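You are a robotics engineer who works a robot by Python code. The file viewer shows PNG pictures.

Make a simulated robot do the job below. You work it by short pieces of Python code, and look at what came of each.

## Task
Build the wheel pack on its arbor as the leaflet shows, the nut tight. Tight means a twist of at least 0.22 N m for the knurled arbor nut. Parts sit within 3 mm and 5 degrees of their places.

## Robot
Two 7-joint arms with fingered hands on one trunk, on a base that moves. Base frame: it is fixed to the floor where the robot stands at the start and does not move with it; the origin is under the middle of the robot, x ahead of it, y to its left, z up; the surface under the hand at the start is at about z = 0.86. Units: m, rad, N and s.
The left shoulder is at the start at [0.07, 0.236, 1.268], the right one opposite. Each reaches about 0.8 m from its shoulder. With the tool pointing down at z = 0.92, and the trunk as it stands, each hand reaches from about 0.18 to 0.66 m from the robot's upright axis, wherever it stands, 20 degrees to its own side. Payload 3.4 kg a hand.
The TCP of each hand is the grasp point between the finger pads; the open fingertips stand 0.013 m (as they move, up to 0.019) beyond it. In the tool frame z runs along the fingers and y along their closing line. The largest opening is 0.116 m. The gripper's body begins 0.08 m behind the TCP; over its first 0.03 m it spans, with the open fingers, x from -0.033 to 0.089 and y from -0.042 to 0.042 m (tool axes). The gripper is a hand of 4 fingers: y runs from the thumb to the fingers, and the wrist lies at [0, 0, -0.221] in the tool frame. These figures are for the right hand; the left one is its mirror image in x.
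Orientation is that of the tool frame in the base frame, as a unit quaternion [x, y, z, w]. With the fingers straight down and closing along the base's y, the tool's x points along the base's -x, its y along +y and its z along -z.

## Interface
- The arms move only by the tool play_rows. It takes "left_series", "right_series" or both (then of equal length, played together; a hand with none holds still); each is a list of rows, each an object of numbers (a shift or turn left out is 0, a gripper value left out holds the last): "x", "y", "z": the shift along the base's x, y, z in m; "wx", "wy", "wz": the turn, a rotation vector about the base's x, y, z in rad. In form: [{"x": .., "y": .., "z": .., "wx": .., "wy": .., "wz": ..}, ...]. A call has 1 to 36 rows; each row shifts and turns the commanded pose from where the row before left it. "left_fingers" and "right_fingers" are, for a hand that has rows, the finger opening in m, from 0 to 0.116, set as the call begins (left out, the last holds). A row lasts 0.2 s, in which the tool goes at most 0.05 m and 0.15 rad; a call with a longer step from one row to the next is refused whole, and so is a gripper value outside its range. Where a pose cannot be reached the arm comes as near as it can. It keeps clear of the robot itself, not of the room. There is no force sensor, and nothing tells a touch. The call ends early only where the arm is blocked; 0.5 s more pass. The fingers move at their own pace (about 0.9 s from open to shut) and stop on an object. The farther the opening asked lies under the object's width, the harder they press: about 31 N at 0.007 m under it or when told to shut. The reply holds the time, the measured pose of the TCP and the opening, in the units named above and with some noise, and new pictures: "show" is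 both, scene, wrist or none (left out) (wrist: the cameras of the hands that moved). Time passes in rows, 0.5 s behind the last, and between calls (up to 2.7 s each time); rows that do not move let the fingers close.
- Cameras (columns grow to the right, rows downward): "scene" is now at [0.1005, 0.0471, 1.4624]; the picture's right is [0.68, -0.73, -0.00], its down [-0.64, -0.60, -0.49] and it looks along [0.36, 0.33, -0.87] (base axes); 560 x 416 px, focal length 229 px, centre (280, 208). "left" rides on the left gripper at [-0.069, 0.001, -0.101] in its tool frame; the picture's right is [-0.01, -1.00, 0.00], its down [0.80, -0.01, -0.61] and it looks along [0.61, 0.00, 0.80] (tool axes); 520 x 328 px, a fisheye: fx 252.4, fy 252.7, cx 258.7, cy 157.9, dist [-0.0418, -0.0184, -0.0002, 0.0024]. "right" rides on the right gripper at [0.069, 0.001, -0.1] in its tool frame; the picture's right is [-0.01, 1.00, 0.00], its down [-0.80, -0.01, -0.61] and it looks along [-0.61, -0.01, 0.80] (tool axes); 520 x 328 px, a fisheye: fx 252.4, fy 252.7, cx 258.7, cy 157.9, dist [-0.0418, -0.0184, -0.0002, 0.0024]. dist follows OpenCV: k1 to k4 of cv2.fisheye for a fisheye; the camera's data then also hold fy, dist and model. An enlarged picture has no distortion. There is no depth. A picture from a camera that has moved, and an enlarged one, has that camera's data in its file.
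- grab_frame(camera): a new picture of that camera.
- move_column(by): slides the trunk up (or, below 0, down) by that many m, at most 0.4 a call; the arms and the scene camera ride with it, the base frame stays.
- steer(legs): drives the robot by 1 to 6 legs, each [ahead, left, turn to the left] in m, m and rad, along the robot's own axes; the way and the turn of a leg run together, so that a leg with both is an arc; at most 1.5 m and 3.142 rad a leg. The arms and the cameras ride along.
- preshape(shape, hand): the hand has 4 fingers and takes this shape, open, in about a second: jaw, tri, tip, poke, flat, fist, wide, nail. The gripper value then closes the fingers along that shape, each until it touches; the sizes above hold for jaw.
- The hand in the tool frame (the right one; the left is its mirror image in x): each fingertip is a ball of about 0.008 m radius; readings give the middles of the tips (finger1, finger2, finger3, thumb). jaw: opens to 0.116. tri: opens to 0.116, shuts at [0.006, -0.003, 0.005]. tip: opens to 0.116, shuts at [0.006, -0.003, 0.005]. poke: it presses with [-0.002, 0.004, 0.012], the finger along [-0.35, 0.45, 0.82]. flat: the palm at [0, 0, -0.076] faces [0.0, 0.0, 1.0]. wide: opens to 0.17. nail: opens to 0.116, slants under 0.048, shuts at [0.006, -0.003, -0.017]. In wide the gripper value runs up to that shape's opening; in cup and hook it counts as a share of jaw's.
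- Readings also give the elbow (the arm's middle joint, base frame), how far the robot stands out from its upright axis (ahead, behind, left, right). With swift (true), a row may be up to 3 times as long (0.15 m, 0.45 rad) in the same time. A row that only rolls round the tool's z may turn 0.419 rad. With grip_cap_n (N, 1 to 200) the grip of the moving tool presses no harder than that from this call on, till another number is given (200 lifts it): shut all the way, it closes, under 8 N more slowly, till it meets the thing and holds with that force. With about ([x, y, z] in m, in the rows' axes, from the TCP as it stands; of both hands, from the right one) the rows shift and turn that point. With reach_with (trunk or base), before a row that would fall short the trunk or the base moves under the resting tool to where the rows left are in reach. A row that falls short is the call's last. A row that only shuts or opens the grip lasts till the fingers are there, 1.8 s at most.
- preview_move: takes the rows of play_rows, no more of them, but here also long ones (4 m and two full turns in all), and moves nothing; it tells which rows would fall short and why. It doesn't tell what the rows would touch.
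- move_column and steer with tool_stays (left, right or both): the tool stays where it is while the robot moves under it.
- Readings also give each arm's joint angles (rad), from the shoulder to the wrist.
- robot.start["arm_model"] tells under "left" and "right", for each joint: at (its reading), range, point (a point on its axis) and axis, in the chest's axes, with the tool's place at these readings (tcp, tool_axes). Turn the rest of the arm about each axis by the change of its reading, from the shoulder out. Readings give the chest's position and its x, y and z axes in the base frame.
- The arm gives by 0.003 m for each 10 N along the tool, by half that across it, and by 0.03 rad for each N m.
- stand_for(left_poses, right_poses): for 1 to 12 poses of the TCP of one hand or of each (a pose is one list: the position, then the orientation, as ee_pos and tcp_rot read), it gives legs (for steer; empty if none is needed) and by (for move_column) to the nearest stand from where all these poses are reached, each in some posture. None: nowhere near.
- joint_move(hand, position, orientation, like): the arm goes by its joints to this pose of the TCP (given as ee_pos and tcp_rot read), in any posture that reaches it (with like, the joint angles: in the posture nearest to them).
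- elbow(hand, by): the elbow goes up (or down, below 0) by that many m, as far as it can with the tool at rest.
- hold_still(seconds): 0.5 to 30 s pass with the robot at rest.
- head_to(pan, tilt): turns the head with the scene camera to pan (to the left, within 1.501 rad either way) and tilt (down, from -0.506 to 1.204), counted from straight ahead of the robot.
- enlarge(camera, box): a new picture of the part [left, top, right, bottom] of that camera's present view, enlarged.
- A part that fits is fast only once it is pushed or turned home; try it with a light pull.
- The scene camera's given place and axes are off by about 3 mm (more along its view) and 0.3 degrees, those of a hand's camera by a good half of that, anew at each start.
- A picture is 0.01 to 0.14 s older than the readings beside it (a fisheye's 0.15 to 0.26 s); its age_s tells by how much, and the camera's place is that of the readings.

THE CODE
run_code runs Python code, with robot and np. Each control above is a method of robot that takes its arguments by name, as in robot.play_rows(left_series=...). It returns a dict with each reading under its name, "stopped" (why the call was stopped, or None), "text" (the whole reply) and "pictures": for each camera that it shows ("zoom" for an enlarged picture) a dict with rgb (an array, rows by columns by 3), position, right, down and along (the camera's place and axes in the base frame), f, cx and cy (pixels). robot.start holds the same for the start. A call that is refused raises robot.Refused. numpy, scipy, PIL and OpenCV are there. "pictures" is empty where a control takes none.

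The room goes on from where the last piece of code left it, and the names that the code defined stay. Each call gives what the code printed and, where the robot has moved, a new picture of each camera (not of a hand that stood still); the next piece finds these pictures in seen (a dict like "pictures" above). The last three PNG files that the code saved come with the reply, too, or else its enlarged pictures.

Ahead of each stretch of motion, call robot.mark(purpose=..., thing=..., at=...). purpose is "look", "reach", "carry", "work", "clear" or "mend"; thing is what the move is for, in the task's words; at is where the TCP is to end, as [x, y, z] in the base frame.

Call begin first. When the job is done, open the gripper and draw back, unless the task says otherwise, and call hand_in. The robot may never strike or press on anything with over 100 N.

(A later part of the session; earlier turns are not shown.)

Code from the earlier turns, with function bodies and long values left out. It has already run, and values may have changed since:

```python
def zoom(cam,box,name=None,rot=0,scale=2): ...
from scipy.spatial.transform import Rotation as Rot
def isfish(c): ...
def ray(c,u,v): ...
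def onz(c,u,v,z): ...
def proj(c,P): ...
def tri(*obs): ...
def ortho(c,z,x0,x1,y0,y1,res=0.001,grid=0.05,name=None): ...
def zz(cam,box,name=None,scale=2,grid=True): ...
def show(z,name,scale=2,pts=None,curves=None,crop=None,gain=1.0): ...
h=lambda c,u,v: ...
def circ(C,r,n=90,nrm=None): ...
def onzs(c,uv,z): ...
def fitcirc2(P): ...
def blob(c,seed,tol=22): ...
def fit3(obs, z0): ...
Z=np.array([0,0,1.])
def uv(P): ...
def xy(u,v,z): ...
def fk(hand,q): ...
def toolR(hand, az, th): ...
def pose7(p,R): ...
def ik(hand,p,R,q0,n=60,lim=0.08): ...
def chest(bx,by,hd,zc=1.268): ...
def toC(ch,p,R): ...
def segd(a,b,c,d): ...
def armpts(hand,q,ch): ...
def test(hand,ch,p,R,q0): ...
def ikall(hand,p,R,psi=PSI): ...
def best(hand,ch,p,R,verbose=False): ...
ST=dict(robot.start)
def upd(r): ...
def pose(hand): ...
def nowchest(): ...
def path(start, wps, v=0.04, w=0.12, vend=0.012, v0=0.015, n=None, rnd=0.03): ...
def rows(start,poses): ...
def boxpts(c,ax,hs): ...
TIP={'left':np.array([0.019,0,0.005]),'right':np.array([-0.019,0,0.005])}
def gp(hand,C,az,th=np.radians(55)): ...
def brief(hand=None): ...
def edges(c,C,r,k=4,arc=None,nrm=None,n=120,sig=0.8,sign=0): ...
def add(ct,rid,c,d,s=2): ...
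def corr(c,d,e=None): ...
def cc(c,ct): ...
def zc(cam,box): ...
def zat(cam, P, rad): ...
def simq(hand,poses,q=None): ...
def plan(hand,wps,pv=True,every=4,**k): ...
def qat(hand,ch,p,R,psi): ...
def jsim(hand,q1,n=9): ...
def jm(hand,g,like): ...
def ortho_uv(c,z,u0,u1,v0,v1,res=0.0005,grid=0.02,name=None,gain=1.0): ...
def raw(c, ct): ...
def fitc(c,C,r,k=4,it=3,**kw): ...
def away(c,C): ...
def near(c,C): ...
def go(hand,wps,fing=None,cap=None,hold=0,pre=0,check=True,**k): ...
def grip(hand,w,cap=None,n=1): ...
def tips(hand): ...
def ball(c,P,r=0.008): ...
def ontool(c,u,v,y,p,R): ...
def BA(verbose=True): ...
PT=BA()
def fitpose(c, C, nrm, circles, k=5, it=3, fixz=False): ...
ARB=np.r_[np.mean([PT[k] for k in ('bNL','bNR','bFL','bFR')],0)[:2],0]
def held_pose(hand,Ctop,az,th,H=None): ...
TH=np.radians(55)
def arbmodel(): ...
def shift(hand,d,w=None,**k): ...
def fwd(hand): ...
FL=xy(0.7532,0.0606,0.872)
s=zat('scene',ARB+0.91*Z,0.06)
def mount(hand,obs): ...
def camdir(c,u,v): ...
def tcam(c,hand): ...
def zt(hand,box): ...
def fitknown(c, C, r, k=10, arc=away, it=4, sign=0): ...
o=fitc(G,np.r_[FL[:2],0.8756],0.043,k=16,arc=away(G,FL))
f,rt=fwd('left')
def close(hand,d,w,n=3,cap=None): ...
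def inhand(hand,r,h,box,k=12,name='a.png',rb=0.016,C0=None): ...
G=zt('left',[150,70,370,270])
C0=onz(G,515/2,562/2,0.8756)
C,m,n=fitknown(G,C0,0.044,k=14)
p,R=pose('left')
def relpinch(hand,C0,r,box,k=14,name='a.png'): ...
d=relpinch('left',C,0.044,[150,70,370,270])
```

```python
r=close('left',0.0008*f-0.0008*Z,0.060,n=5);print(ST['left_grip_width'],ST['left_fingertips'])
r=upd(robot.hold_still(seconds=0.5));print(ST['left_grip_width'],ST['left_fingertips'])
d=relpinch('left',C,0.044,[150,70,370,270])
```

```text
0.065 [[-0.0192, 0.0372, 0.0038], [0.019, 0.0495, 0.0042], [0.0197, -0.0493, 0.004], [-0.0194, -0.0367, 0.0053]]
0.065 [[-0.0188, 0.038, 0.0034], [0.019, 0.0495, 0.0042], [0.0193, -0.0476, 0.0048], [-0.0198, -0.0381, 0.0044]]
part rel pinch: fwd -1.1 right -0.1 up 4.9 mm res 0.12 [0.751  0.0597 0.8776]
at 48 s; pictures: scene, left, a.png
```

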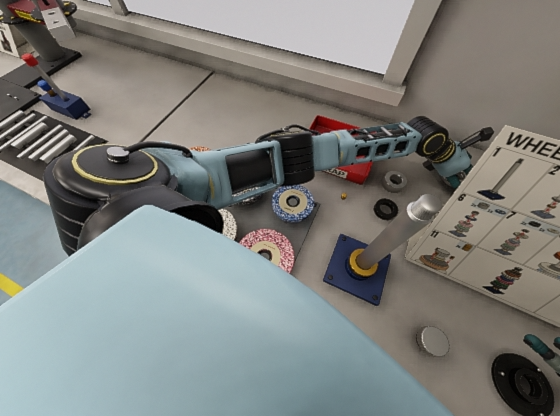

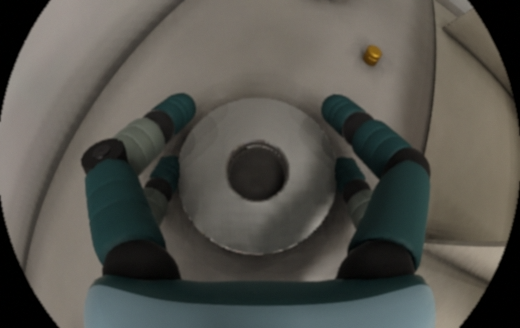

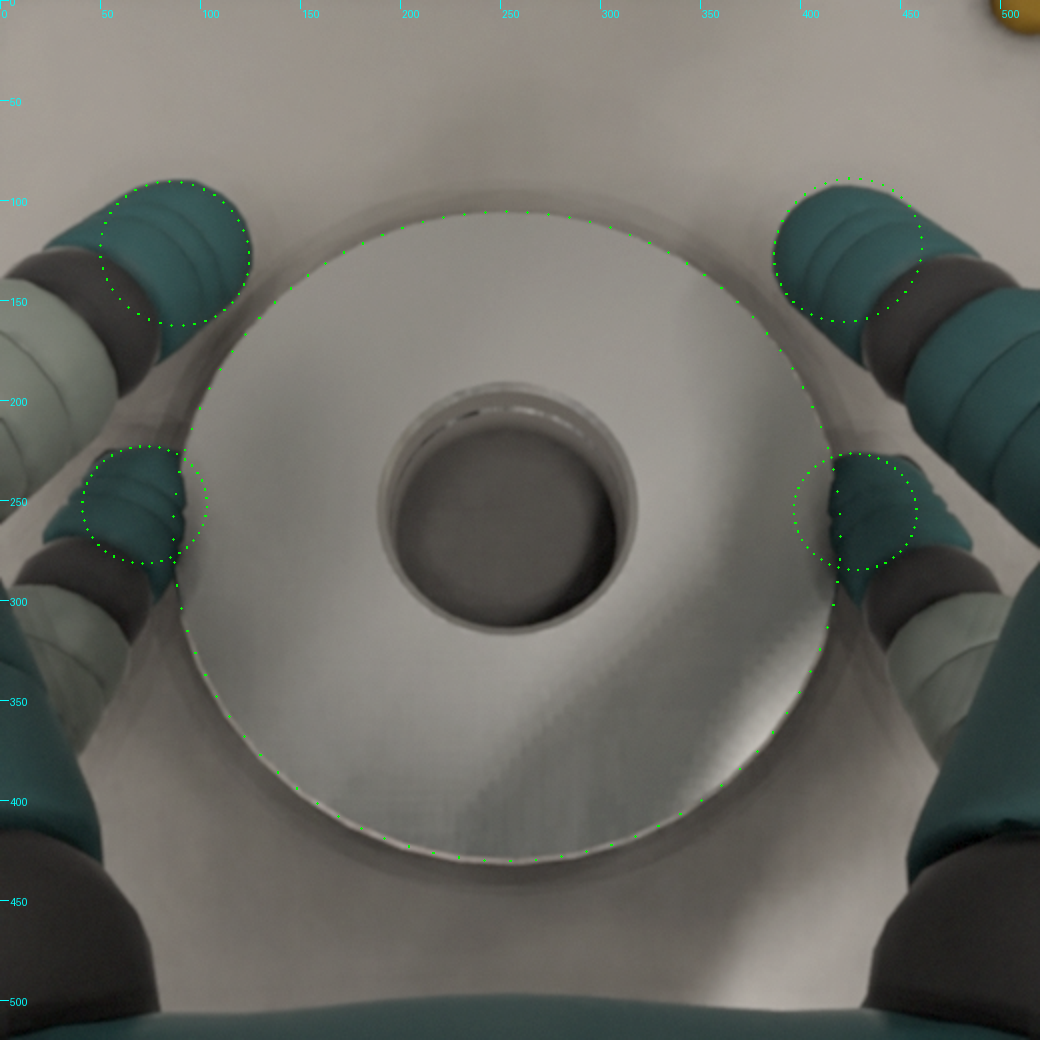

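```python
robot.mark(purpose='carry',thing='inner flange',at=gp('left',ARB+0.922*Z,-2.2)[0].tolist())
r=shift('left',0.025*Z,v=0.012,v0=0.003);brief('left');print(ST['left_fingertips'])
HELD=inhand('left',0.044,0.0155,[150,70,370,270],C0=pose('left')[0]+pose('left')[1]@TIP['left']+0.0045*Z-0.001*f)
```

```text
left tcp [0.6976 0.2912 0.9157] pinch uv [0.7507 0.0625 0.8973] tilt 54.8 w 0.0651 q [1.049, 0.098, -0.986, 0.895, 1.07, -0.66, 1.3] elb [0.47 0.45 1.05]
t 49.6 base [-0.0077, 0.3374, 0.01] chest [-0.0022, 0.3354, 1.178] stopped None
[[-0.0188, 0.038, 0.0034], [0.0192, 0.0476, 0.0037], [0.0193, -0.0476, 0.0048], [-0.0198, -0.0381, 0.0044]]
held: fwd -2.8 right -0.3 up 4.4 mm; normal fwd -3.6 right -0.8 deg; res 0.14
at 50 s; pictures: scene, left, a.png
```

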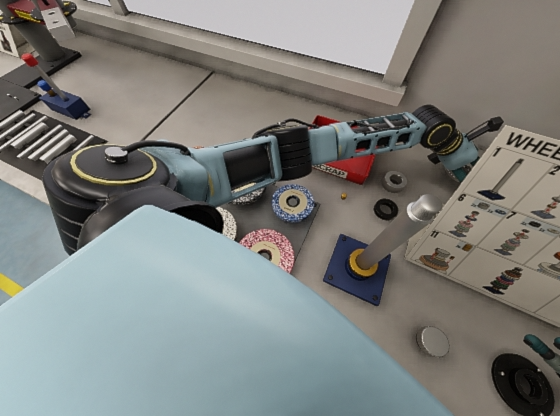

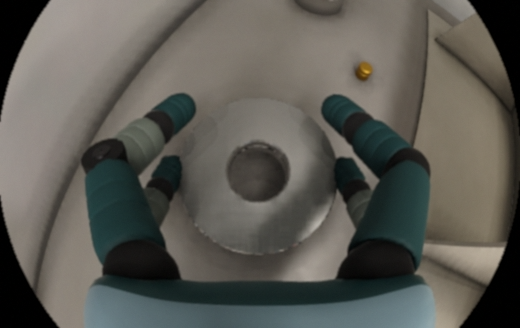

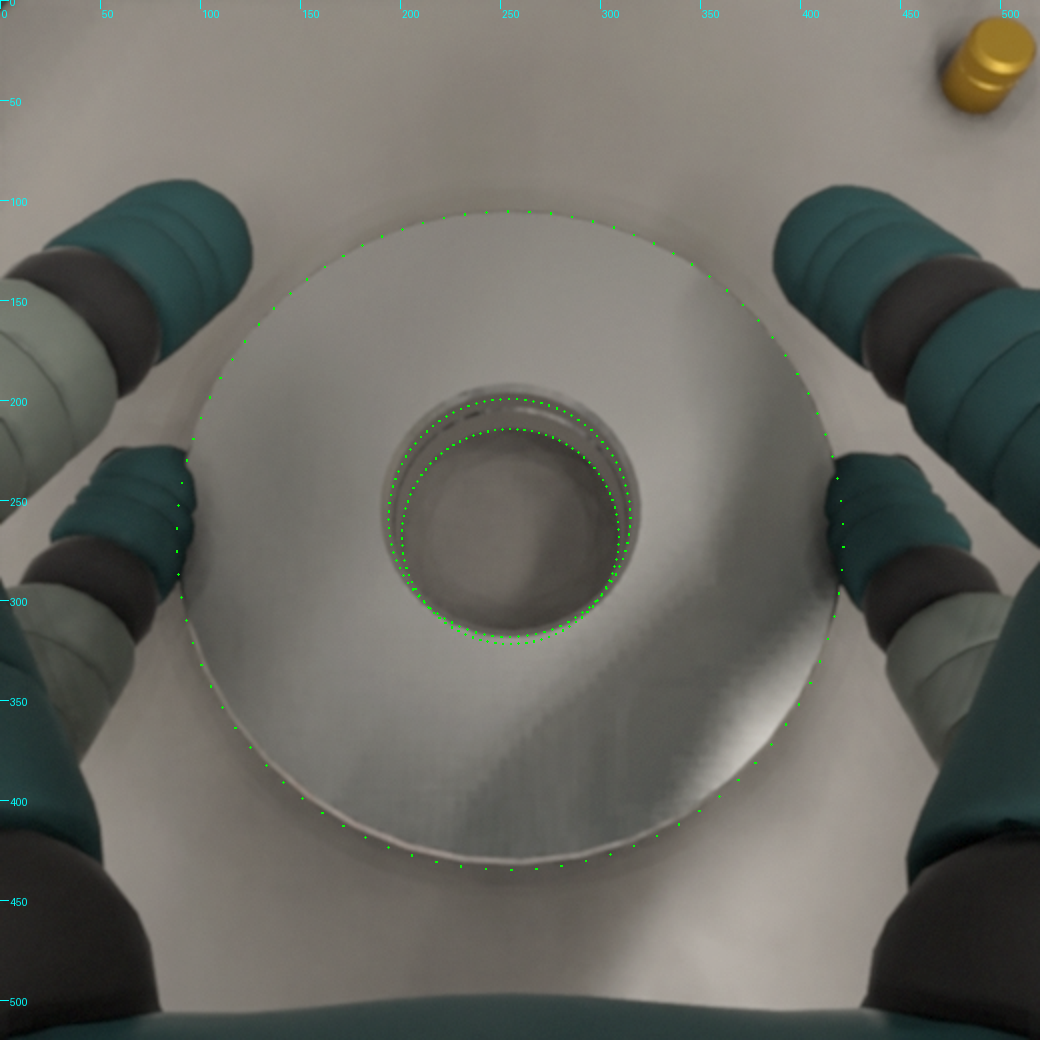

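```python
def inhand(hand,r,h,box,k=12,name='a.png',up=0.004,C0=None):
    p,R=pose(hand);G=zt(hand,box);C0=p+R@TIP[hand]+up*Z if C0 is None else C0
    C,m,nn=fitknown(G,C0,r,k=k);f,rt=fwd(hand);d=C-(p+R@TIP[hand])
    print('held: fwd %.1f right %.1f up %.1f mm; res %.2f'%(d@f*1e3,d@rt*1e3,d[2]*1e3,m*1e3))
    if name: show(G,name,curves=[circ(C,r),circ(C,0.017),circ(C-h*Z,0.016)],gain=1.3)
    return dict(c=R.T@(C-p),h=h,r=r)
HELD=inhand('left',0.044,0.0155,[150,70,370,270],name=None)
ARBT=xy(0.397,0.234,0)
def sight(hand,box=(195,115,325,240),name='a.png',zr=1.147,k=25):
    p,R=pose(hand);G=zt(hand,box);C=p+R@HELD['c'];A=ARBT+zr*Z
    A,r,m,n=fitc(G,A,0.012,k=k,it=4,arc=lambda q,d=(A-G['position'])[:2]/np.linalg.norm((A-G['position'])[:2]):q[:2]@d>-0.1*np.linalg.norm(q[:2]))
    f,rt=fwd(hand);d=A-C;print('arbor rel bore: fwd %.1f right %.1f mm, part top above rim %.1f mm; r %.1f res %.2f n %d'%(d@f*1e3,d@rt*1e3,-d[2]*1e3,r*1e3,m*1e3,n),uv(A))
    show(G,name,curves=[circ(A,r),circ(C,0.017),circ(C-HELD['h']*Z,0.016)],gain=1.2);return d*[1,1,0]
wps=[gp('left',xy(0.745,0.15,0.97),-1.15),gp('left',xy(0.67,0.28,1.10),-1.5),gp('left',xy(0.53,0.29,1.18),-1.95),held_pose('left',ARBT+1.175*Z,-2.2,TH)]
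r=go('left',wps,v=0.035,w=0.10,rnd=0.05,vend=0.006,v0=0.008);brief('left');print(ST['left_fingertips'])
HELD=inhand('left',0.044,0.0155,[150,70,370,270],name='b.png')
d=sight('left')
s3=zat('right',ARB+1.15*Z,0.06);show(s3,'c.png',gain=1.3)
```

```text
held: fwd -1.3 right 0.0 up 4.3 mm; res 0.09
left tcp [0.3017 0.3374 1.1887] pinch uv [0.3966 0.2305 1.1702] tilt 55.2 w 0.0659 q [1.168, 0.642, -0.641, 2.145, 2.063, -1.419, 1.199] elb [0.49 0.6  1.11]
t 54.4 base [-0.0076, 0.3374, 0.01] chest [-0.0042, 0.3368, 1.1775] stopped None
[[-0.0188, 0.038, 0.0034], [0.0192, 0.0476, 0.0037], [0.0193, -0.0476, 0.0048], [-0.0198, -0.0381, 0.0044]]
held: fwd 1.5 right -0.1 up 1.6 mm; res 0.08
arbor rel bore: fwd -5.7 right 1.4 mm, part top above rim 24.9 mm; r 12.4 res 0.05 n 64 [0.3981 0.2346 1.147 ]
at 54 s; pictures: scene, left, b.png, a.png, c.png
```

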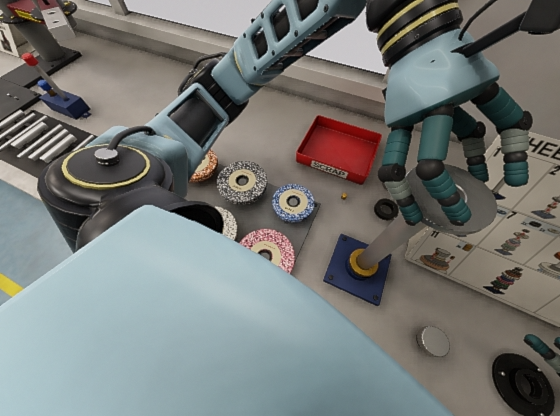

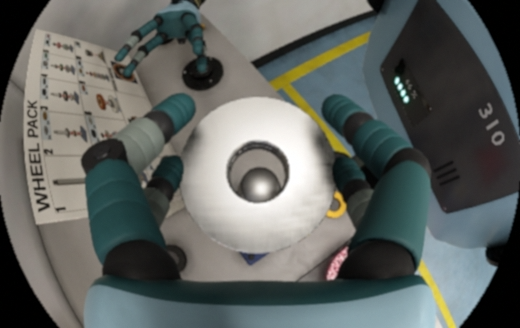

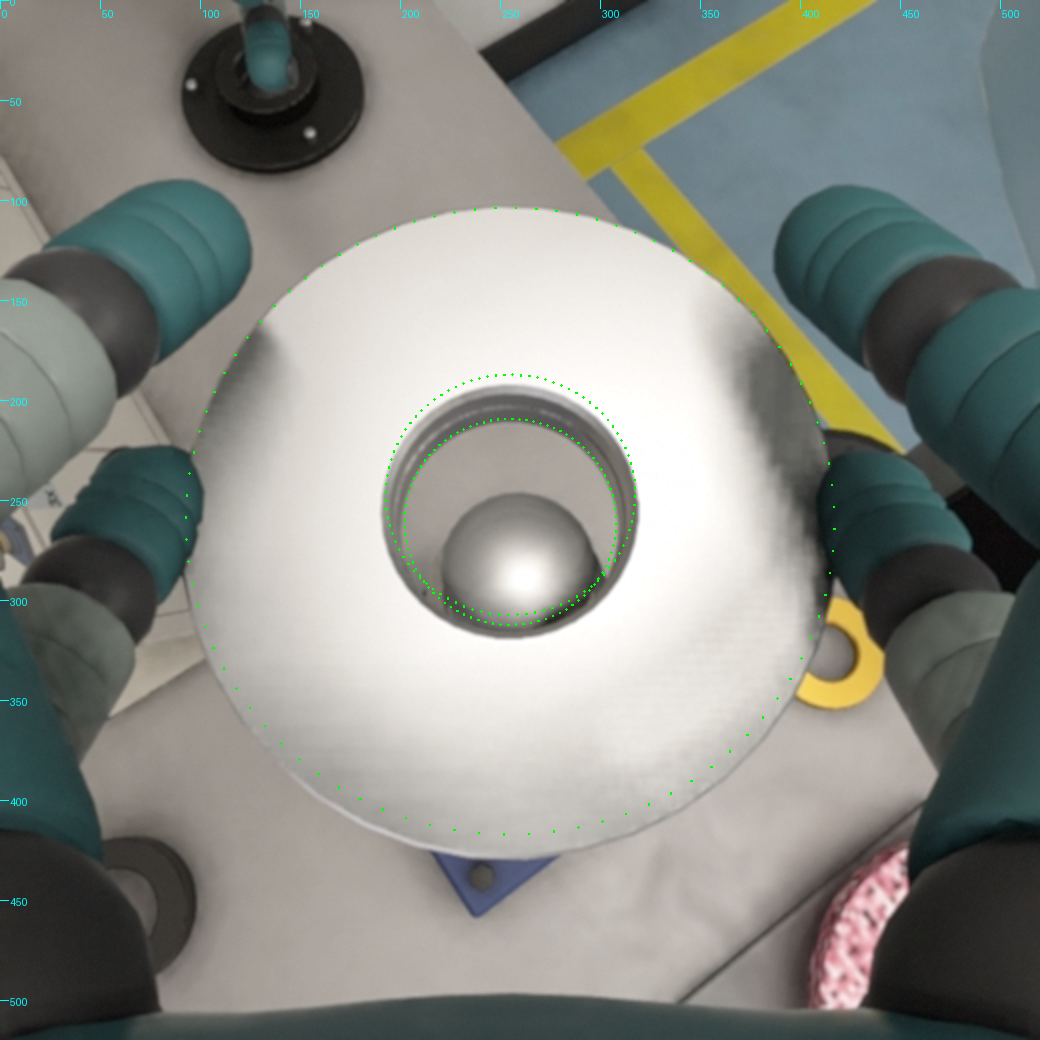

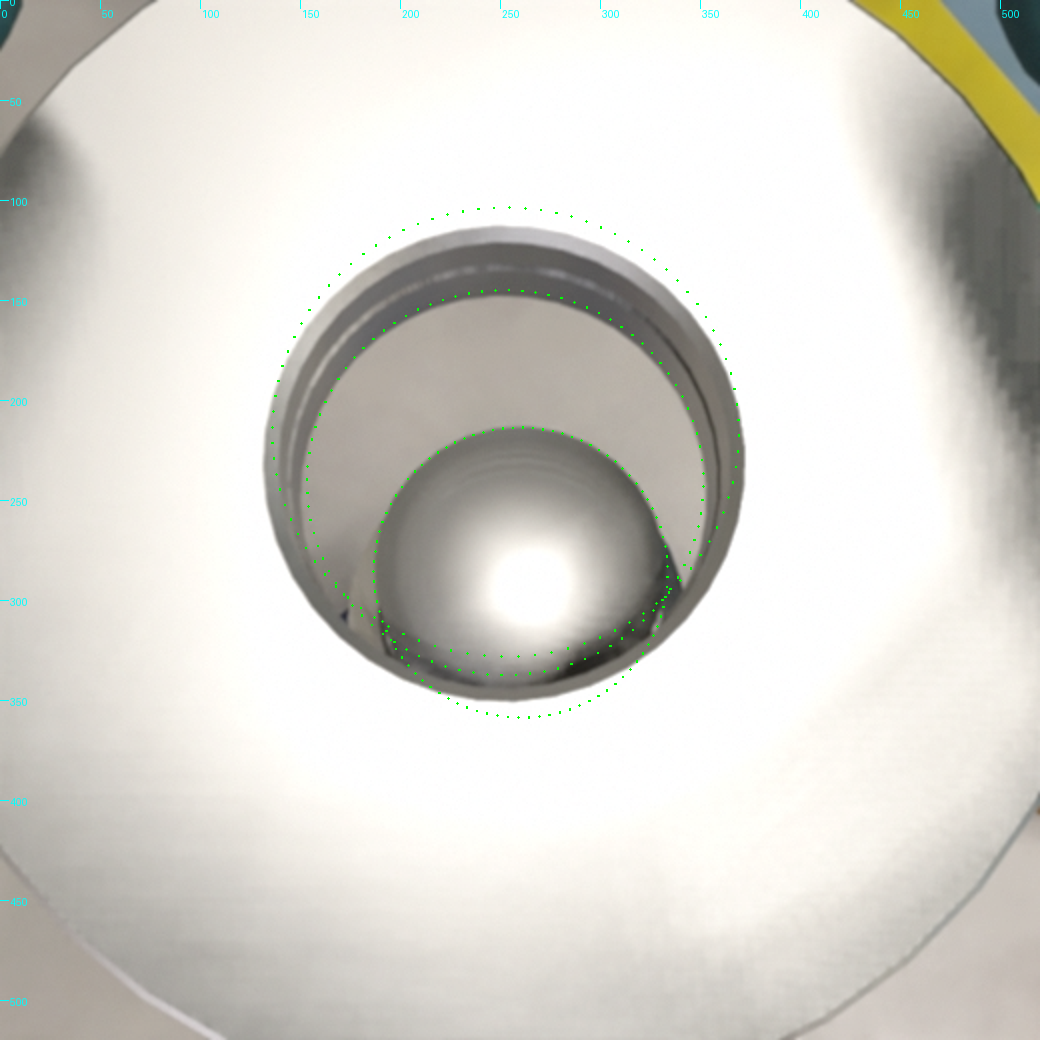

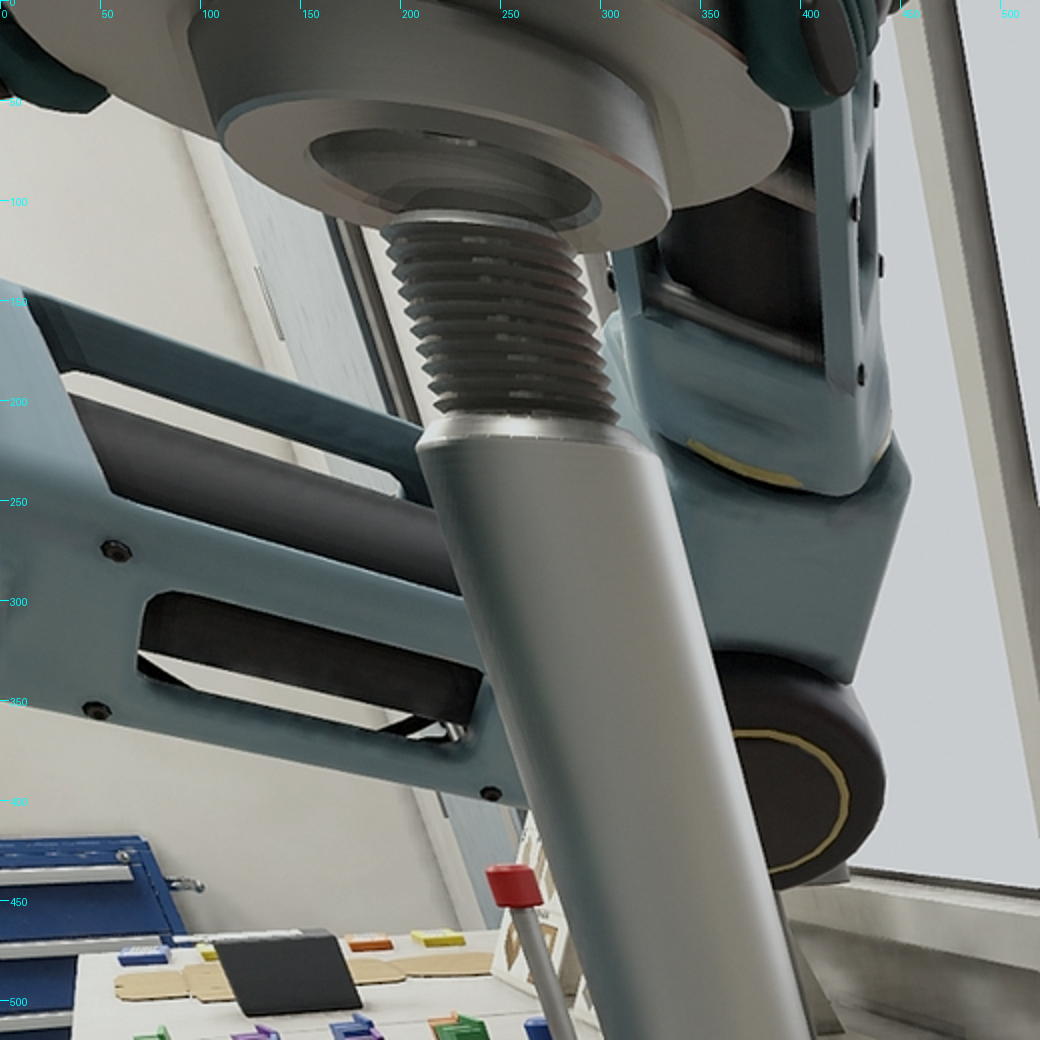

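```python
def sides(c,C):
    d=(np.array(C)-c['position'])[:2];d/=np.linalg.norm(d);return lambda p:abs(p[:2]@d)>0.25*np.linalg.norm(p[:2])
def inhand2(hand,r,h,box,k=14,name='b.png',up=0.003,rc=0.0175,C0=None,n0=Z,arc=sides):
    p,R=pose(hand);G=zt(hand,box);C0=p+R@TIP[hand]+up*Z if C0 is None else C0
    C,n,m=fitpose(G,C0,n0,[(r,0,arc)],k=k,it=3)
    C,n,m=fitpose(G,C,n,[(r,0,arc),(0.016,-h,away)],k=4,it=2)
    f,rt=fwd(hand);d=C-(p+R@TIP[hand]);print('held: fwd %.1f right %.1f up %.1f mm; normal fwd %.1f right %.1f deg; res %.2f'%(d@f*1e3,d@rt*1e3,d[2]*1e3,np.degrees(n@f),np.degrees(n@rt),m*1e3))
    if name: show(G,name,curves=[circ(C,r,nrm=n),circ(C,rc,nrm=n),circ(C-h*n,0.016,nrm=n)],gain=1.0)
    return dict(c=R.T@(C-p),n=R.T@n,h=h,r=r)
HELD=inhand2('left',0.044,0.0155,[150,70,370,270])
```

```text
held: fwd -2.0 right 0.4 up 2.4 mm; normal fwd -7.6 right 1.6 deg; res 0.08
at 54 s; pictures: b.png
```

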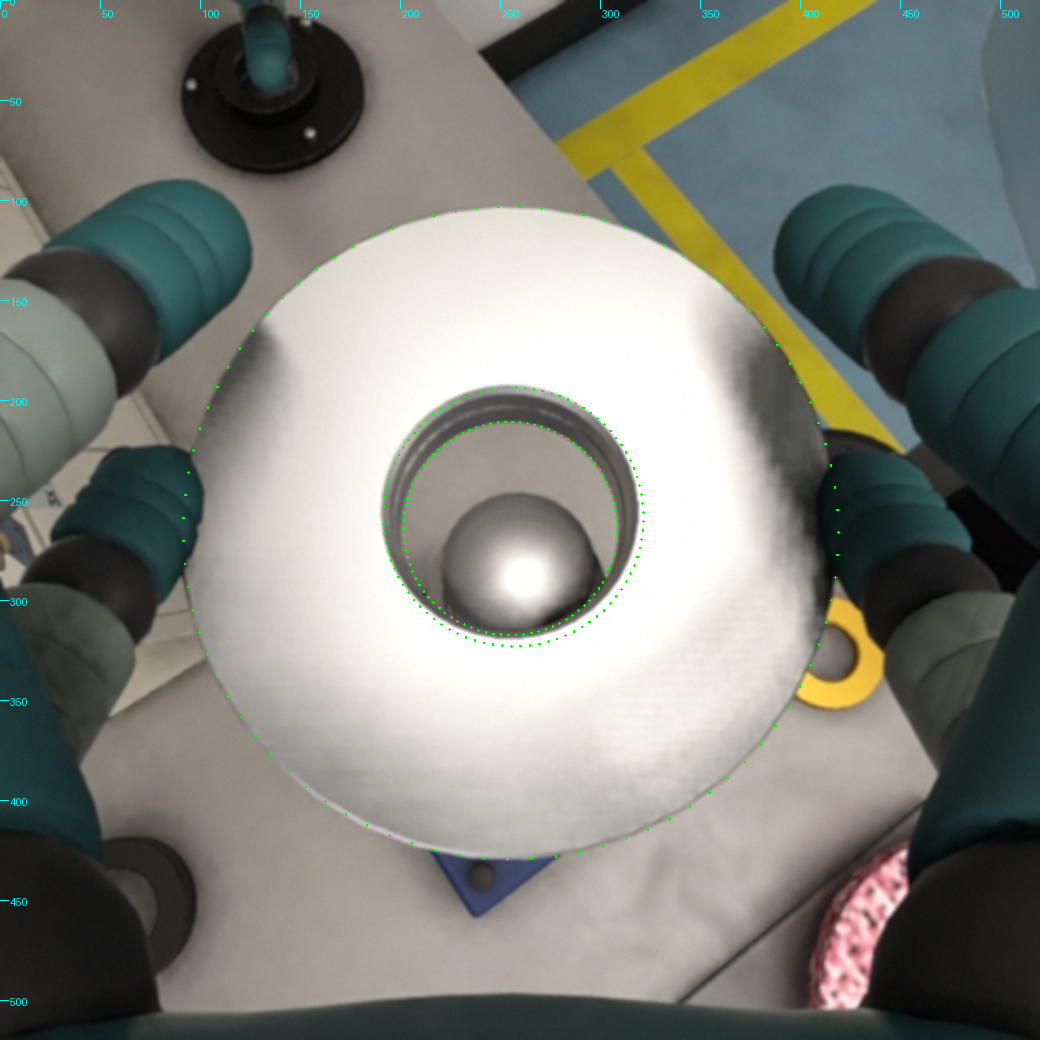

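```python
def about(p,R,Cw,w):
    Q=Rot.from_rotvec(w).as_matrix();return Cw+Q@(p-Cw),Q@R
p,R=pose('left');f,rt=fwd('left');Cw=p+R@TIP['left']-0.004*Z
p2,R2=about(p,R,Cw,-rt*np.radians(2.0));print(np.degrees(np.arccos(-R2[2,2])))
d=-0.0035*f+0.0013*rt
r=go('left',[(p2+d-0.006*Z,R2),(p2+d-0.075*Z,R2)],v=0.012,v0=0.005,vend=0.008,rnd=0.002);brief('left');print(ST['left_fingertips'])
G=zt('left',[150,70,370,270]);show(G,'a.png')
s3=zat('right',ARB+1.09*Z,0.06);show(s3,'c.png',gain=1.3)
```

```text
53.24166517701239
left tcp [0.2992 0.3403 1.1145] pinch uv [0.3956 0.2345 1.0962] tilt 53.5 w 0.066 q [1.0, 0.74, -0.712, 2.243, 1.963, -1.346, 1.077] elb [0.48 0.63 1.08]
t 56.5 base [-0.0076, 0.3374, 0.01] chest [-0.0023, 0.3368, 1.177] stopped None
[[-0.0188, 0.038, 0.0034], [0.0192, 0.0476, 0.0037], [0.0193, -0.0476, 0.0048], [-0.0198, -0.0381, 0.0044]]
at 56 s; pictures: scene, left, a.png, c.png
```

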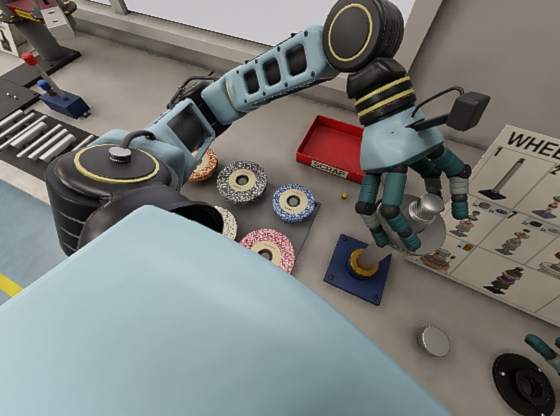

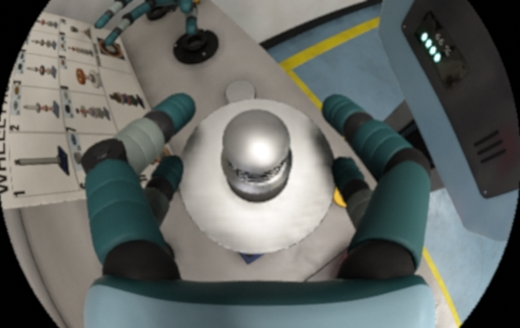

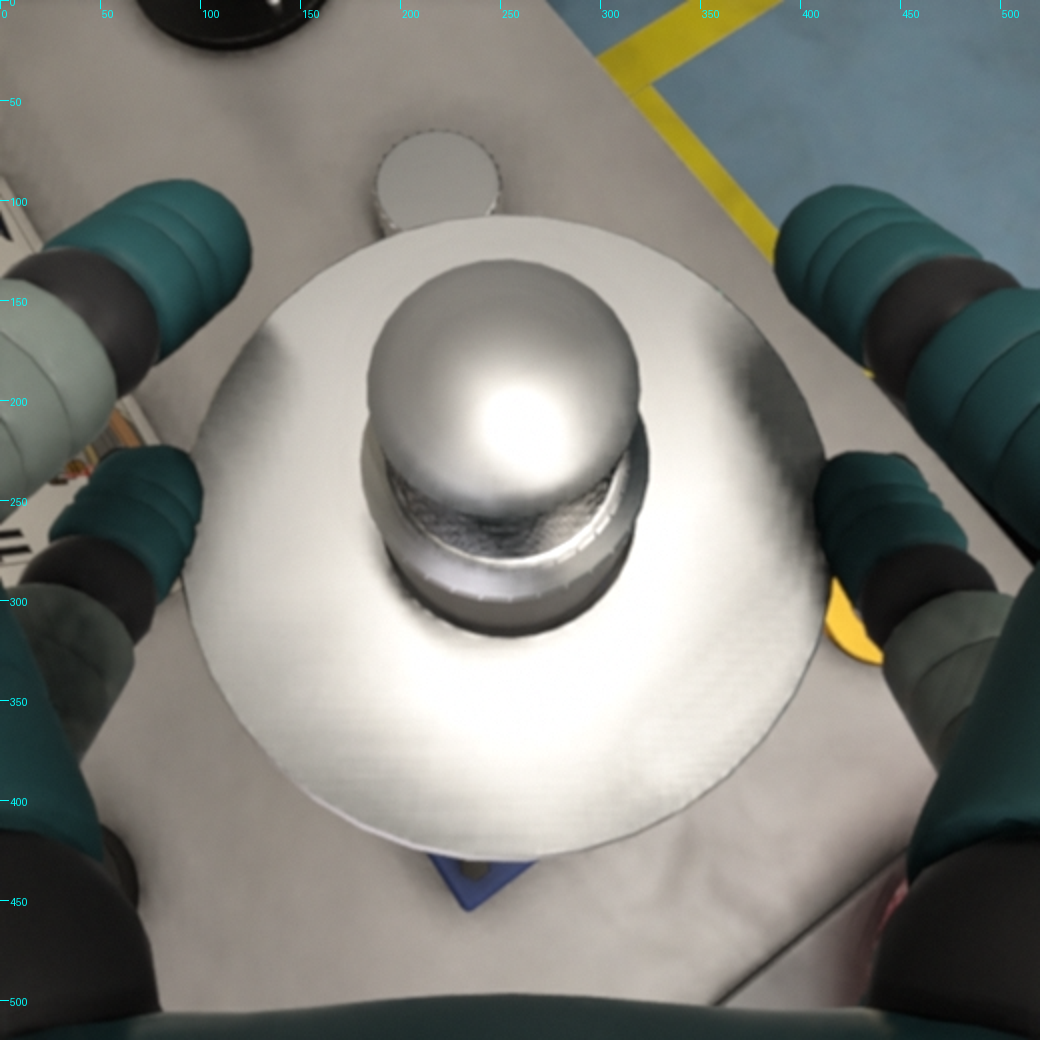

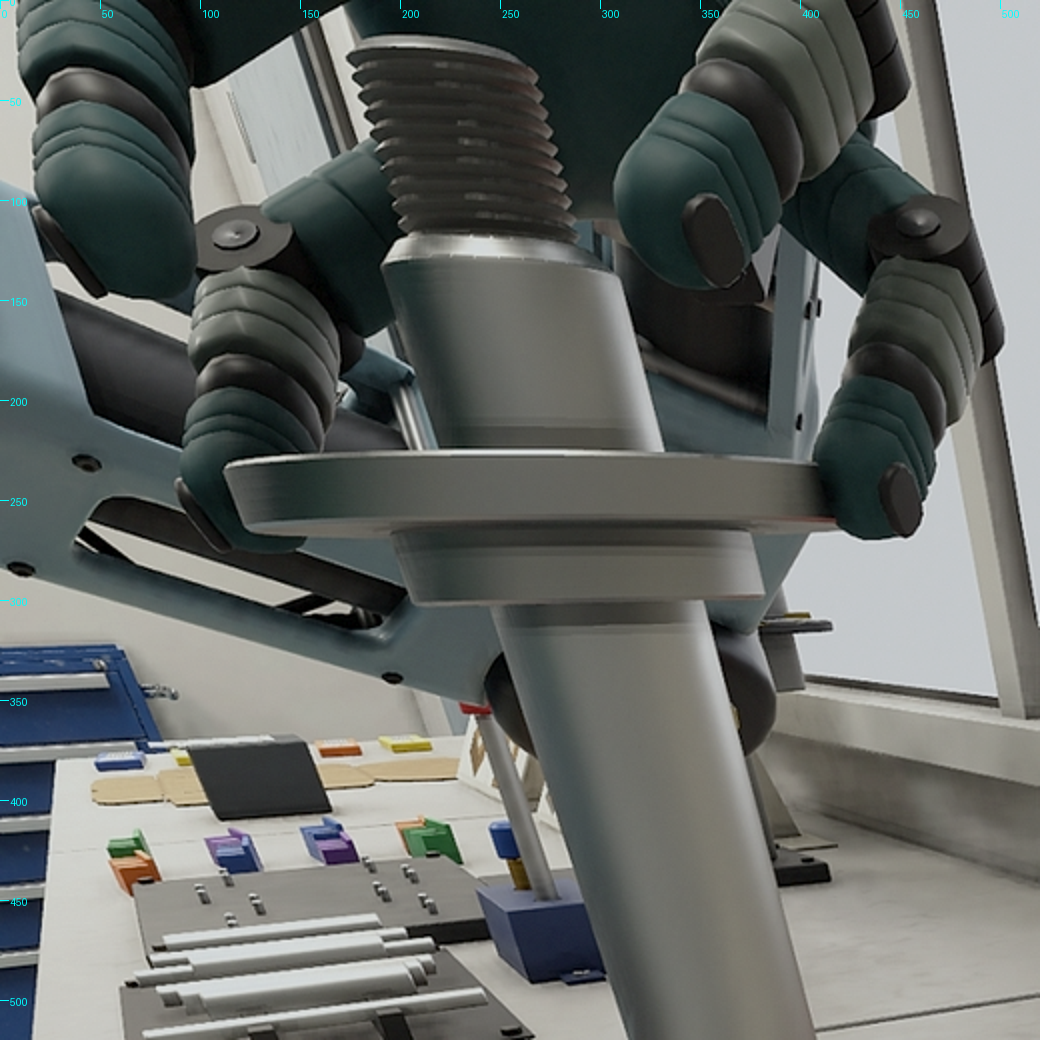

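```python
p,R=pose('left');Cw=p+R@TIP['left'];p2,R2=about(p,R,Cw,rt*np.radians(1.0))
r=go('left',[(p2-0.0006*rt-0.1715*Z,R2)],v=0.024,v0=0.008,vend=0.003);brief('left');print(ST['left_fingertips'])
G=zt('left',[150,70,370,270]);show(G,'a.png')
s3=zat('right',ARB+0.915*Z,0.06);show(s3,'c.png',gain=1.3)
```

```text
left tcp [0.3006 0.3413 0.9472] pinch uv [0.397  0.2347 0.9288] tilt 54.5 w 0.0659 q [0.595, 0.834, -0.887, 2.194, 1.709, -1.143, 0.674] elb [0.42 0.67 1.02]
t 58.8 base [-0.0076, 0.3374, 0.01] chest [-0.0043, 0.3344, 1.1772] stopped None
[[-0.0188, 0.038, 0.0034], [0.0192, 0.0476, 0.0037], [0.0185, -0.0482, 0.0043], [-0.0198, -0.0381, 0.0044]]
at 59 s; pictures: scene, left, a.png, c.png
```

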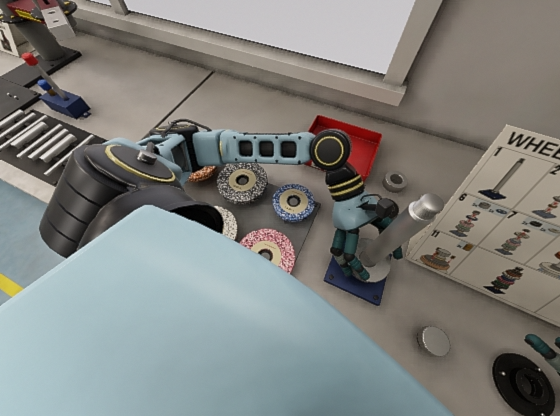

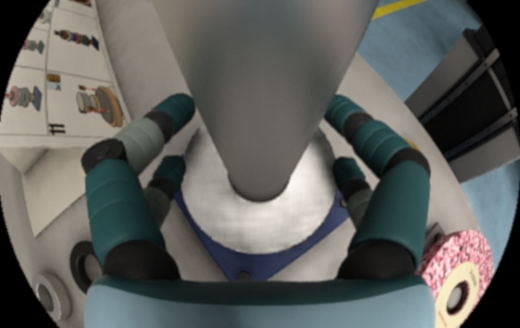

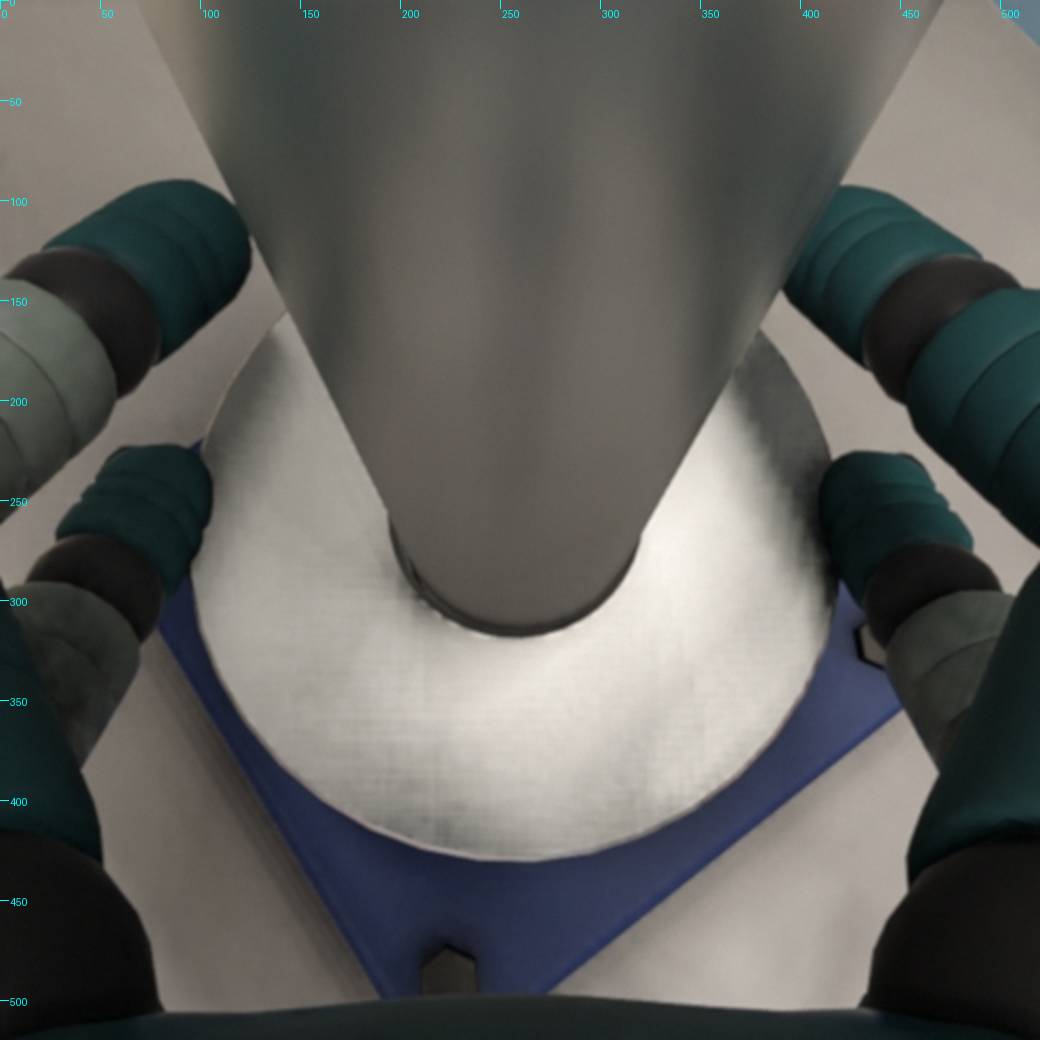

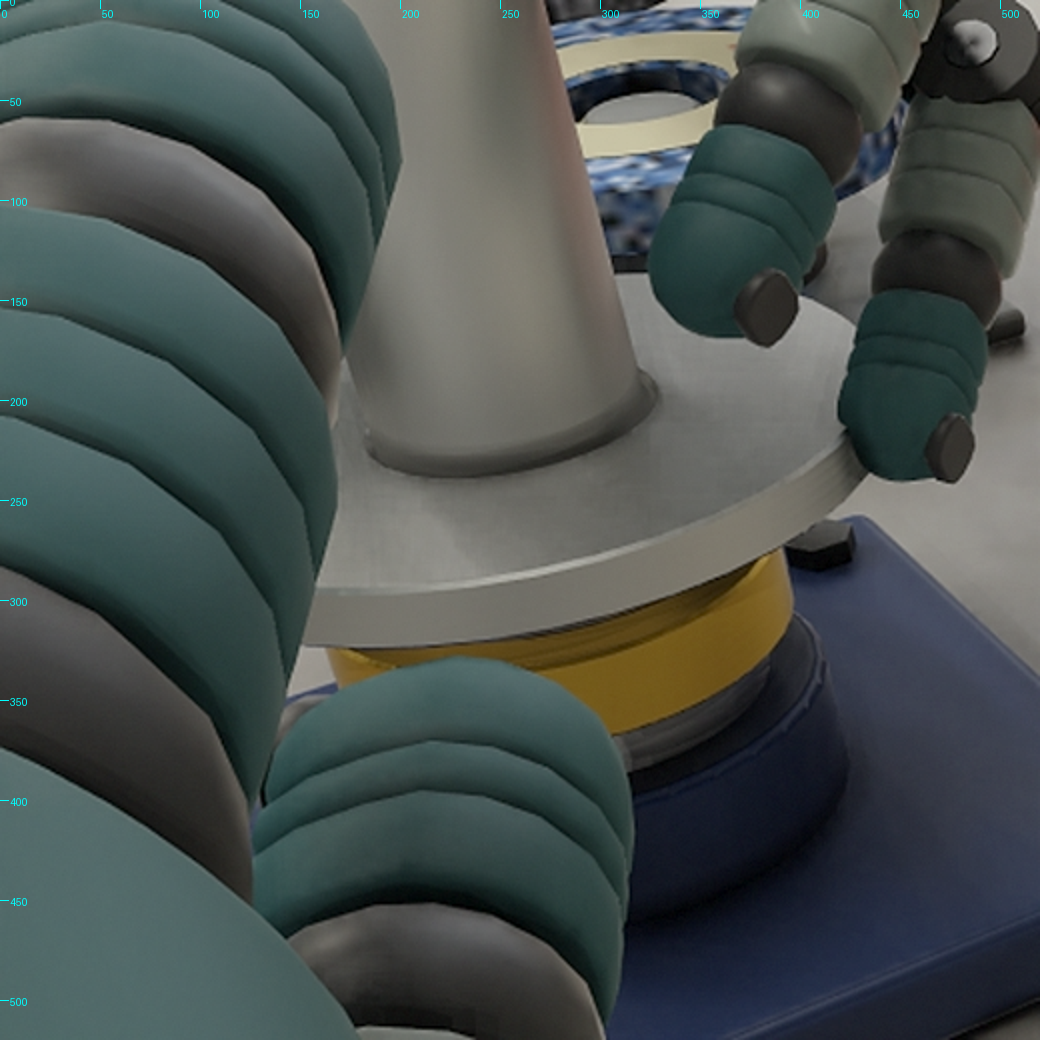

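```python
r=shift('left',0.0005*rt-0.0042*Z,n=2)
GREY=PT['grey'].copy()
for az in (-2.2,-2.356): print(az,qat('left',nowchest(),*gp('left',GREY-0.008*Z,az),60))
for k in ('green','pink','blue','white','orange'):
    for az in (-2.356,-1.9,-1.57,-0.785): print(k,az,qat('left',nowchest(),*gp('left',PT[k]-0.008*Z,az),65))
```

```text
-2.2 ([(array([-0.37,  0.9 ,  0.46,  1.78,  1.92, -1.99, -0.15]), 0.02), (array([-0.37,  0.9 ,  0.46,  1.78, -1.22,  1.99,  2.99]), 0.01)], array([0.27, 0.74, 1.02]))
-2.356 ([(array([-0.24,  0.94,  0.33,  1.73,  1.9 , -2.07, -0.22]), -0.07), (array([-0.24,  0.94,  0.33,  1.73, -1.24,  2.07,  2.92]), -0.07)], array([0.3 , 0.74, 1.02]))
green -2.356 ([(array([-0.86,  0.64,  1.01,  1.84, -1.42,  2.39,  2.47]), -0.38), (array([ 2.28,  2.5 , -2.13,  1.84, -1.42,  2.39,  2.47]), -0.38)], array([0.16, 0.74, 1.03]))
green -1.9 ([(array([-0.94,  0.49,  1.17,  1.81, -1.28,  2.22,  2.7 ]), -0.21), (array([ 2.2 ,  2.66, -1.97,  1.81, -1.28,  2.22,  2.7 ]), -0.21)], array([0.11, 0.72, 1.03]))
green -1.57 ([(array([-0.98,  0.34,  1.26,  1.85,  1.92, -2.07, -0.29]), -0.07), (array([-0.98,  0.34,  1.26,  1.85, -1.22,  2.07,  2.85]), -0.07)], array([0.08, 0.7 , 1.03]))
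green -0.785 ([(array([-1.01, -0.13,  1.41,  2.1 ,  1.94, -1.67,  0.04]), 0.14), (array([-1.01, -0.13,  1.41,  2.1 , -1.2 ,  1.67, -3.1 ]), -0.1)], array([0.02, 0.59, 1.03]))
pink -2.356 ([(array([-0.71,  0.9 ,  0.3 ,  2.46,  1.83, -1.58,  0.09]), 0.06), (array([-0.71,  0.9 ,  0.3 ,  2.46, -1.32,  1.58, -3.05]), -0.05)], array([0.22, 0.76, 1.04]))
pink -1.9 None
pink -1.57 None
pink -0.785 None
blue -2.356 ([(array([ 0.11,  1.01, -0.24,  1.89,  1.98, -1.68,  0.01]), 0.33), (array([ 0.11,  1.01, -0.24,  1.89, -1.17,  1.68, -3.13]), -0.12)], array([0.35, 0.73, 1.03]))
blue -1.9 ([(array([-0.43,  0.96,  0.25,  2.13,  1.89, -1.37,  0.25]), 0.38), (array([-0.43,  0.96,  0.25,  2.13, -1.25,  1.37, -2.89]), 0.11)], array([0.27, 0.75, 1.03]))
blue -1.57 ([(array([-0.73,  0.83,  0.46,  2.32,  1.75, -1.14,  0.45]), 0.19), (array([-0.73,  0.83,  0.46,  2.32, -1.39,  1.14, -2.69]), 0.19)], array([0.21, 0.75, 1.03]))
blue -0.785 None
white -2.356 ([(array([-0.9 ,  0.61,  0.78,  2.26, -1.29,  2.07,  2.87]), -0.07), (array([ 2.24,  2.53, -2.36,  2.26, -1.29,  2.07,  2.87]), -0.07)], array([0.14, 0.73, 1.03]))
white -1.9 ([(array([-1.01,  0.33,  0.96,  2.31,  1.87, -1.94, -0.16]), 0.07), (array([-1.01,  0.33,  0.96,  2.31, -1.27,  1.94,  2.98]), 0.02)], array([0.08, 0.69, 1.03]))
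white -1.57 ([(array([-1.05,  0.08,  1.06,  2.37,  1.86, -1.83, -0.09]), 0.1), (array([-1.05,  0.08,  1.06,  2.37, -1.29,  1.83,  3.05]), -0.05)], array([0.04, 0.64, 1.03]))
white -0.785 ([(array([-1.03, -0.62,  1.22,  2.57,  1.74, -1.62,  0.02]), -0.22), (array([-1.03, -0.62,  1.22,  2.57, -1.4 ,  1.62, -3.13]), -0.22)], array([0.01, 0.45, 1.04]))
orange -2.356 ([(array([-0.3 ,  1.05,  0.5 ,  1.32,  1.77, -2.3 , -0.65]), -0.29), (array([-0.3 ,  1.05,  0.5 ,  1.32, -1.37,  2.3 ,  2.49]), -0.29)], array([0.3 , 0.76, 1.05]))
orange -1.9 ([(array([-0.61,  0.93,  0.83,  1.42, -1.21,  2.07,  2.79]), -0.06), (array([ 2.53,  2.21, -2.31,  1.42, -1.21,  2.07,  2.79]), -0.06)], array([0.24, 0.76, 1.05]))
orange -1.57 ([(array([-0.78,  0.78,  1.01,  1.57,  1.99, -1.87, -0.16]), 0.14), (array([ 2.36,  2.36, -2.14,  1.57,  1.99, -1.87, -0.16]), 0.14)], array([0.19, 0.76, 1.04]))
orange -0.785 ([(array([-0.98,  0.32,  1.17,  2.03,  1.9 , -1.3 ,  0.31]), 0.17), (array([-0.98,  0.32,  1.17,  2.03, -1.24,  1.3 , -2.83]), 0.17)], array([0.08, 0.69, 1.03]))
at 59 s; pictures: scene
```

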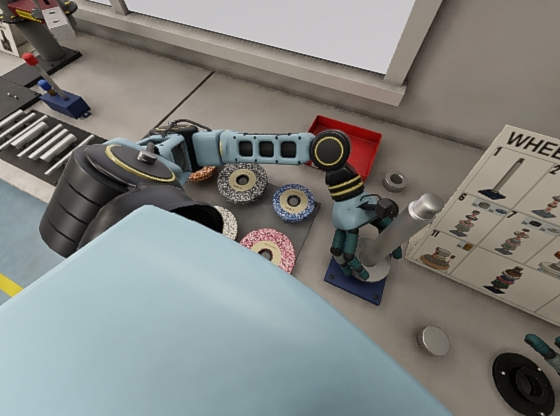

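```python
def mg1(hand,ch,g,psis=(55,70)):
    o=ikall(hand,*toC(ch,*g),psi=np.radians(psis))
    if o is None: return -1
    Q,El,mg,ps,S,W=o;ok=(Q[:,5]<0)&(Q[:,1]<1.57+1)
    z=(El@ch[1].T+ch[0])[:,2];m=np.minimum(np.where(ok,mg,-1),(z-0.96)*8)
    m=np.minimum(m,0.25+abs(Q[:,5])-0.3)
    return min(m[ps==a].max() for a in np.radians(psis))
BL1=PT['black1']
res=[]
for bu in (-0.18,-0.14,-0.10,-0.06,-0.02):
  for bv in (0.28,0.34,0.40,0.46):
    for hd in (0.32,0.16,0.0):
     for zc in (1.178,1.25):
      b=xy(bu,bv,0);ch=chest(b[0],b[1],hd,zc)
      m=[mg1('left',ch,gp('left',GREY,-0.785)),max(mg1('left',ch,gp('left',BL1,a)) for a in (-0.9,-1.1))]
      m+=[max(mg1('left',ch,gp('left',PT[k],a)) for a in (-0.785,-1.1,-1.4)) for k in ('green','pink','blue','white','orange')]
      sa=max((min(mg1('left',ch,gp('left',ARB+z*Z,az)) for z in (1.18,1.05,0.93)),az) for az in (-1.0,-1.3,-1.6))
      res.append((min(m[:4]+[sa[0]]),bu,bv,hd,zc,sa[1],sa[0],*m))
res.sort(key=lambda r:-r[0]);print(np.array(res[:14]).round(2))
```

```text
[[ 0.46 -0.06  0.28  0.32  1.25 -1.6   0.72  0.64  0.46  0.48  0.5   0.85  0.57  0.85]
 [ 0.46 -0.1   0.28  0.16  1.25 -1.6   0.71  0.67  0.48  0.46  0.53  0.82  0.51  0.83]
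 [ 0.43 -0.14  0.28  0.    1.25 -1.6   0.69  0.71  0.51  0.43  0.57  0.78  0.47  0.79]
 [ 0.43 -0.1   0.34  0.16  1.25 -1.6   0.7   0.56  0.43  0.5   0.48  0.87  0.66  0.84]
 [ 0.41 -0.14  0.34  0.    1.25 -1.6   0.73  0.59  0.49  0.41  0.51  0.88  0.54  0.84]
 [ 0.39 -0.18  0.28  0.    1.25 -1.6   0.67  0.72  0.39  0.46  0.72  0.76  0.5   0.68]
 [ 0.39 -0.06  0.28  0.16  1.25 -1.6   0.57  0.67  0.41  0.41  0.39  0.84  0.48  0.83]
 [ 0.37 -0.02  0.28  0.32  1.25 -1.6   0.57  0.64  0.4   0.43  0.37  0.83  0.51  0.85]
 [ 0.37 -0.14  0.28  0.16  1.25 -1.6   0.69  0.67  0.37  0.51  0.68  0.79  0.62  0.78]
 [ 0.36 -0.1   0.28  0.    1.25 -1.6   0.58  0.6   0.44  0.36  0.44  0.8   0.39  0.69]
 [ 0.36 -0.1   0.4   0.    1.25 -1.6   0.61  0.5   0.36  0.4   0.36  0.75  0.42  0.74]
 [ 0.35 -0.1   0.28  0.32  1.25 -1.6   0.7   0.65  0.35  0.64  0.65  0.81  0.69  0.8 ]
 [ 0.34 -0.06  0.34  0.16  1.25 -1.6   0.64  0.55  0.37  0.37  0.34  0.82  0.5   0.77]
 [ 0.34 -0.18  0.28  0.    1.18 -1.6   0.58  0.49  0.57  0.41  0.34  0.66  0.44  0.77]]
at 59 s; pictures: none, as the robot has not moved
```

```python
robot.mark(purpose='clear',thing='inner flange',at=gp('left',xy(0.53,0.42,1.0),-1.7)[0].tolist())
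p,R=pose('left')
r=go('left',[(p-0.02*f+0.018*Z,R),(p-0.08*f+0.05*Z,R),gp('left',xy(0.53,0.43,1.0),-1.75)],fing=0.112,pre=2,v=0.04,v0=0.008,rnd=0.03);brief('left')
s3=zat('right',ARB+0.915*Z,0.06);show(s3,'c.png',gain=1.3)
s=zat('scene',ARB+0.92*Z,0.07);show(s,'b.png',gain=1.3,curves=[circ(ARB+0.925*Z,0.044)])
```

```text
left tcp [0.366  0.5692 1.0123] pinch uv [0.528  0.4315 0.9939] tilt 55.0 w 0.1106 q [0.349, 1.81, -0.597, 2.133, 2.679, -0.922, 0.049] elb [0.33 0.78 1.23]
t 63.4 base [-0.0076, 0.3374, 0.01] chest [-0.0054, 0.3367, 1.1802] stopped None
Traceback (most recent call last):
  File "code61", line 5, in <module>
    s3=zat('right',ARB+0.915*Z,0.06);show(s3,'c.png',gain=1.3)
  File "code24", line 10, in zat
    return zc(cam,b)
TypeError: 'float' object is not callable
at 63 s; pictures: scene, left
```

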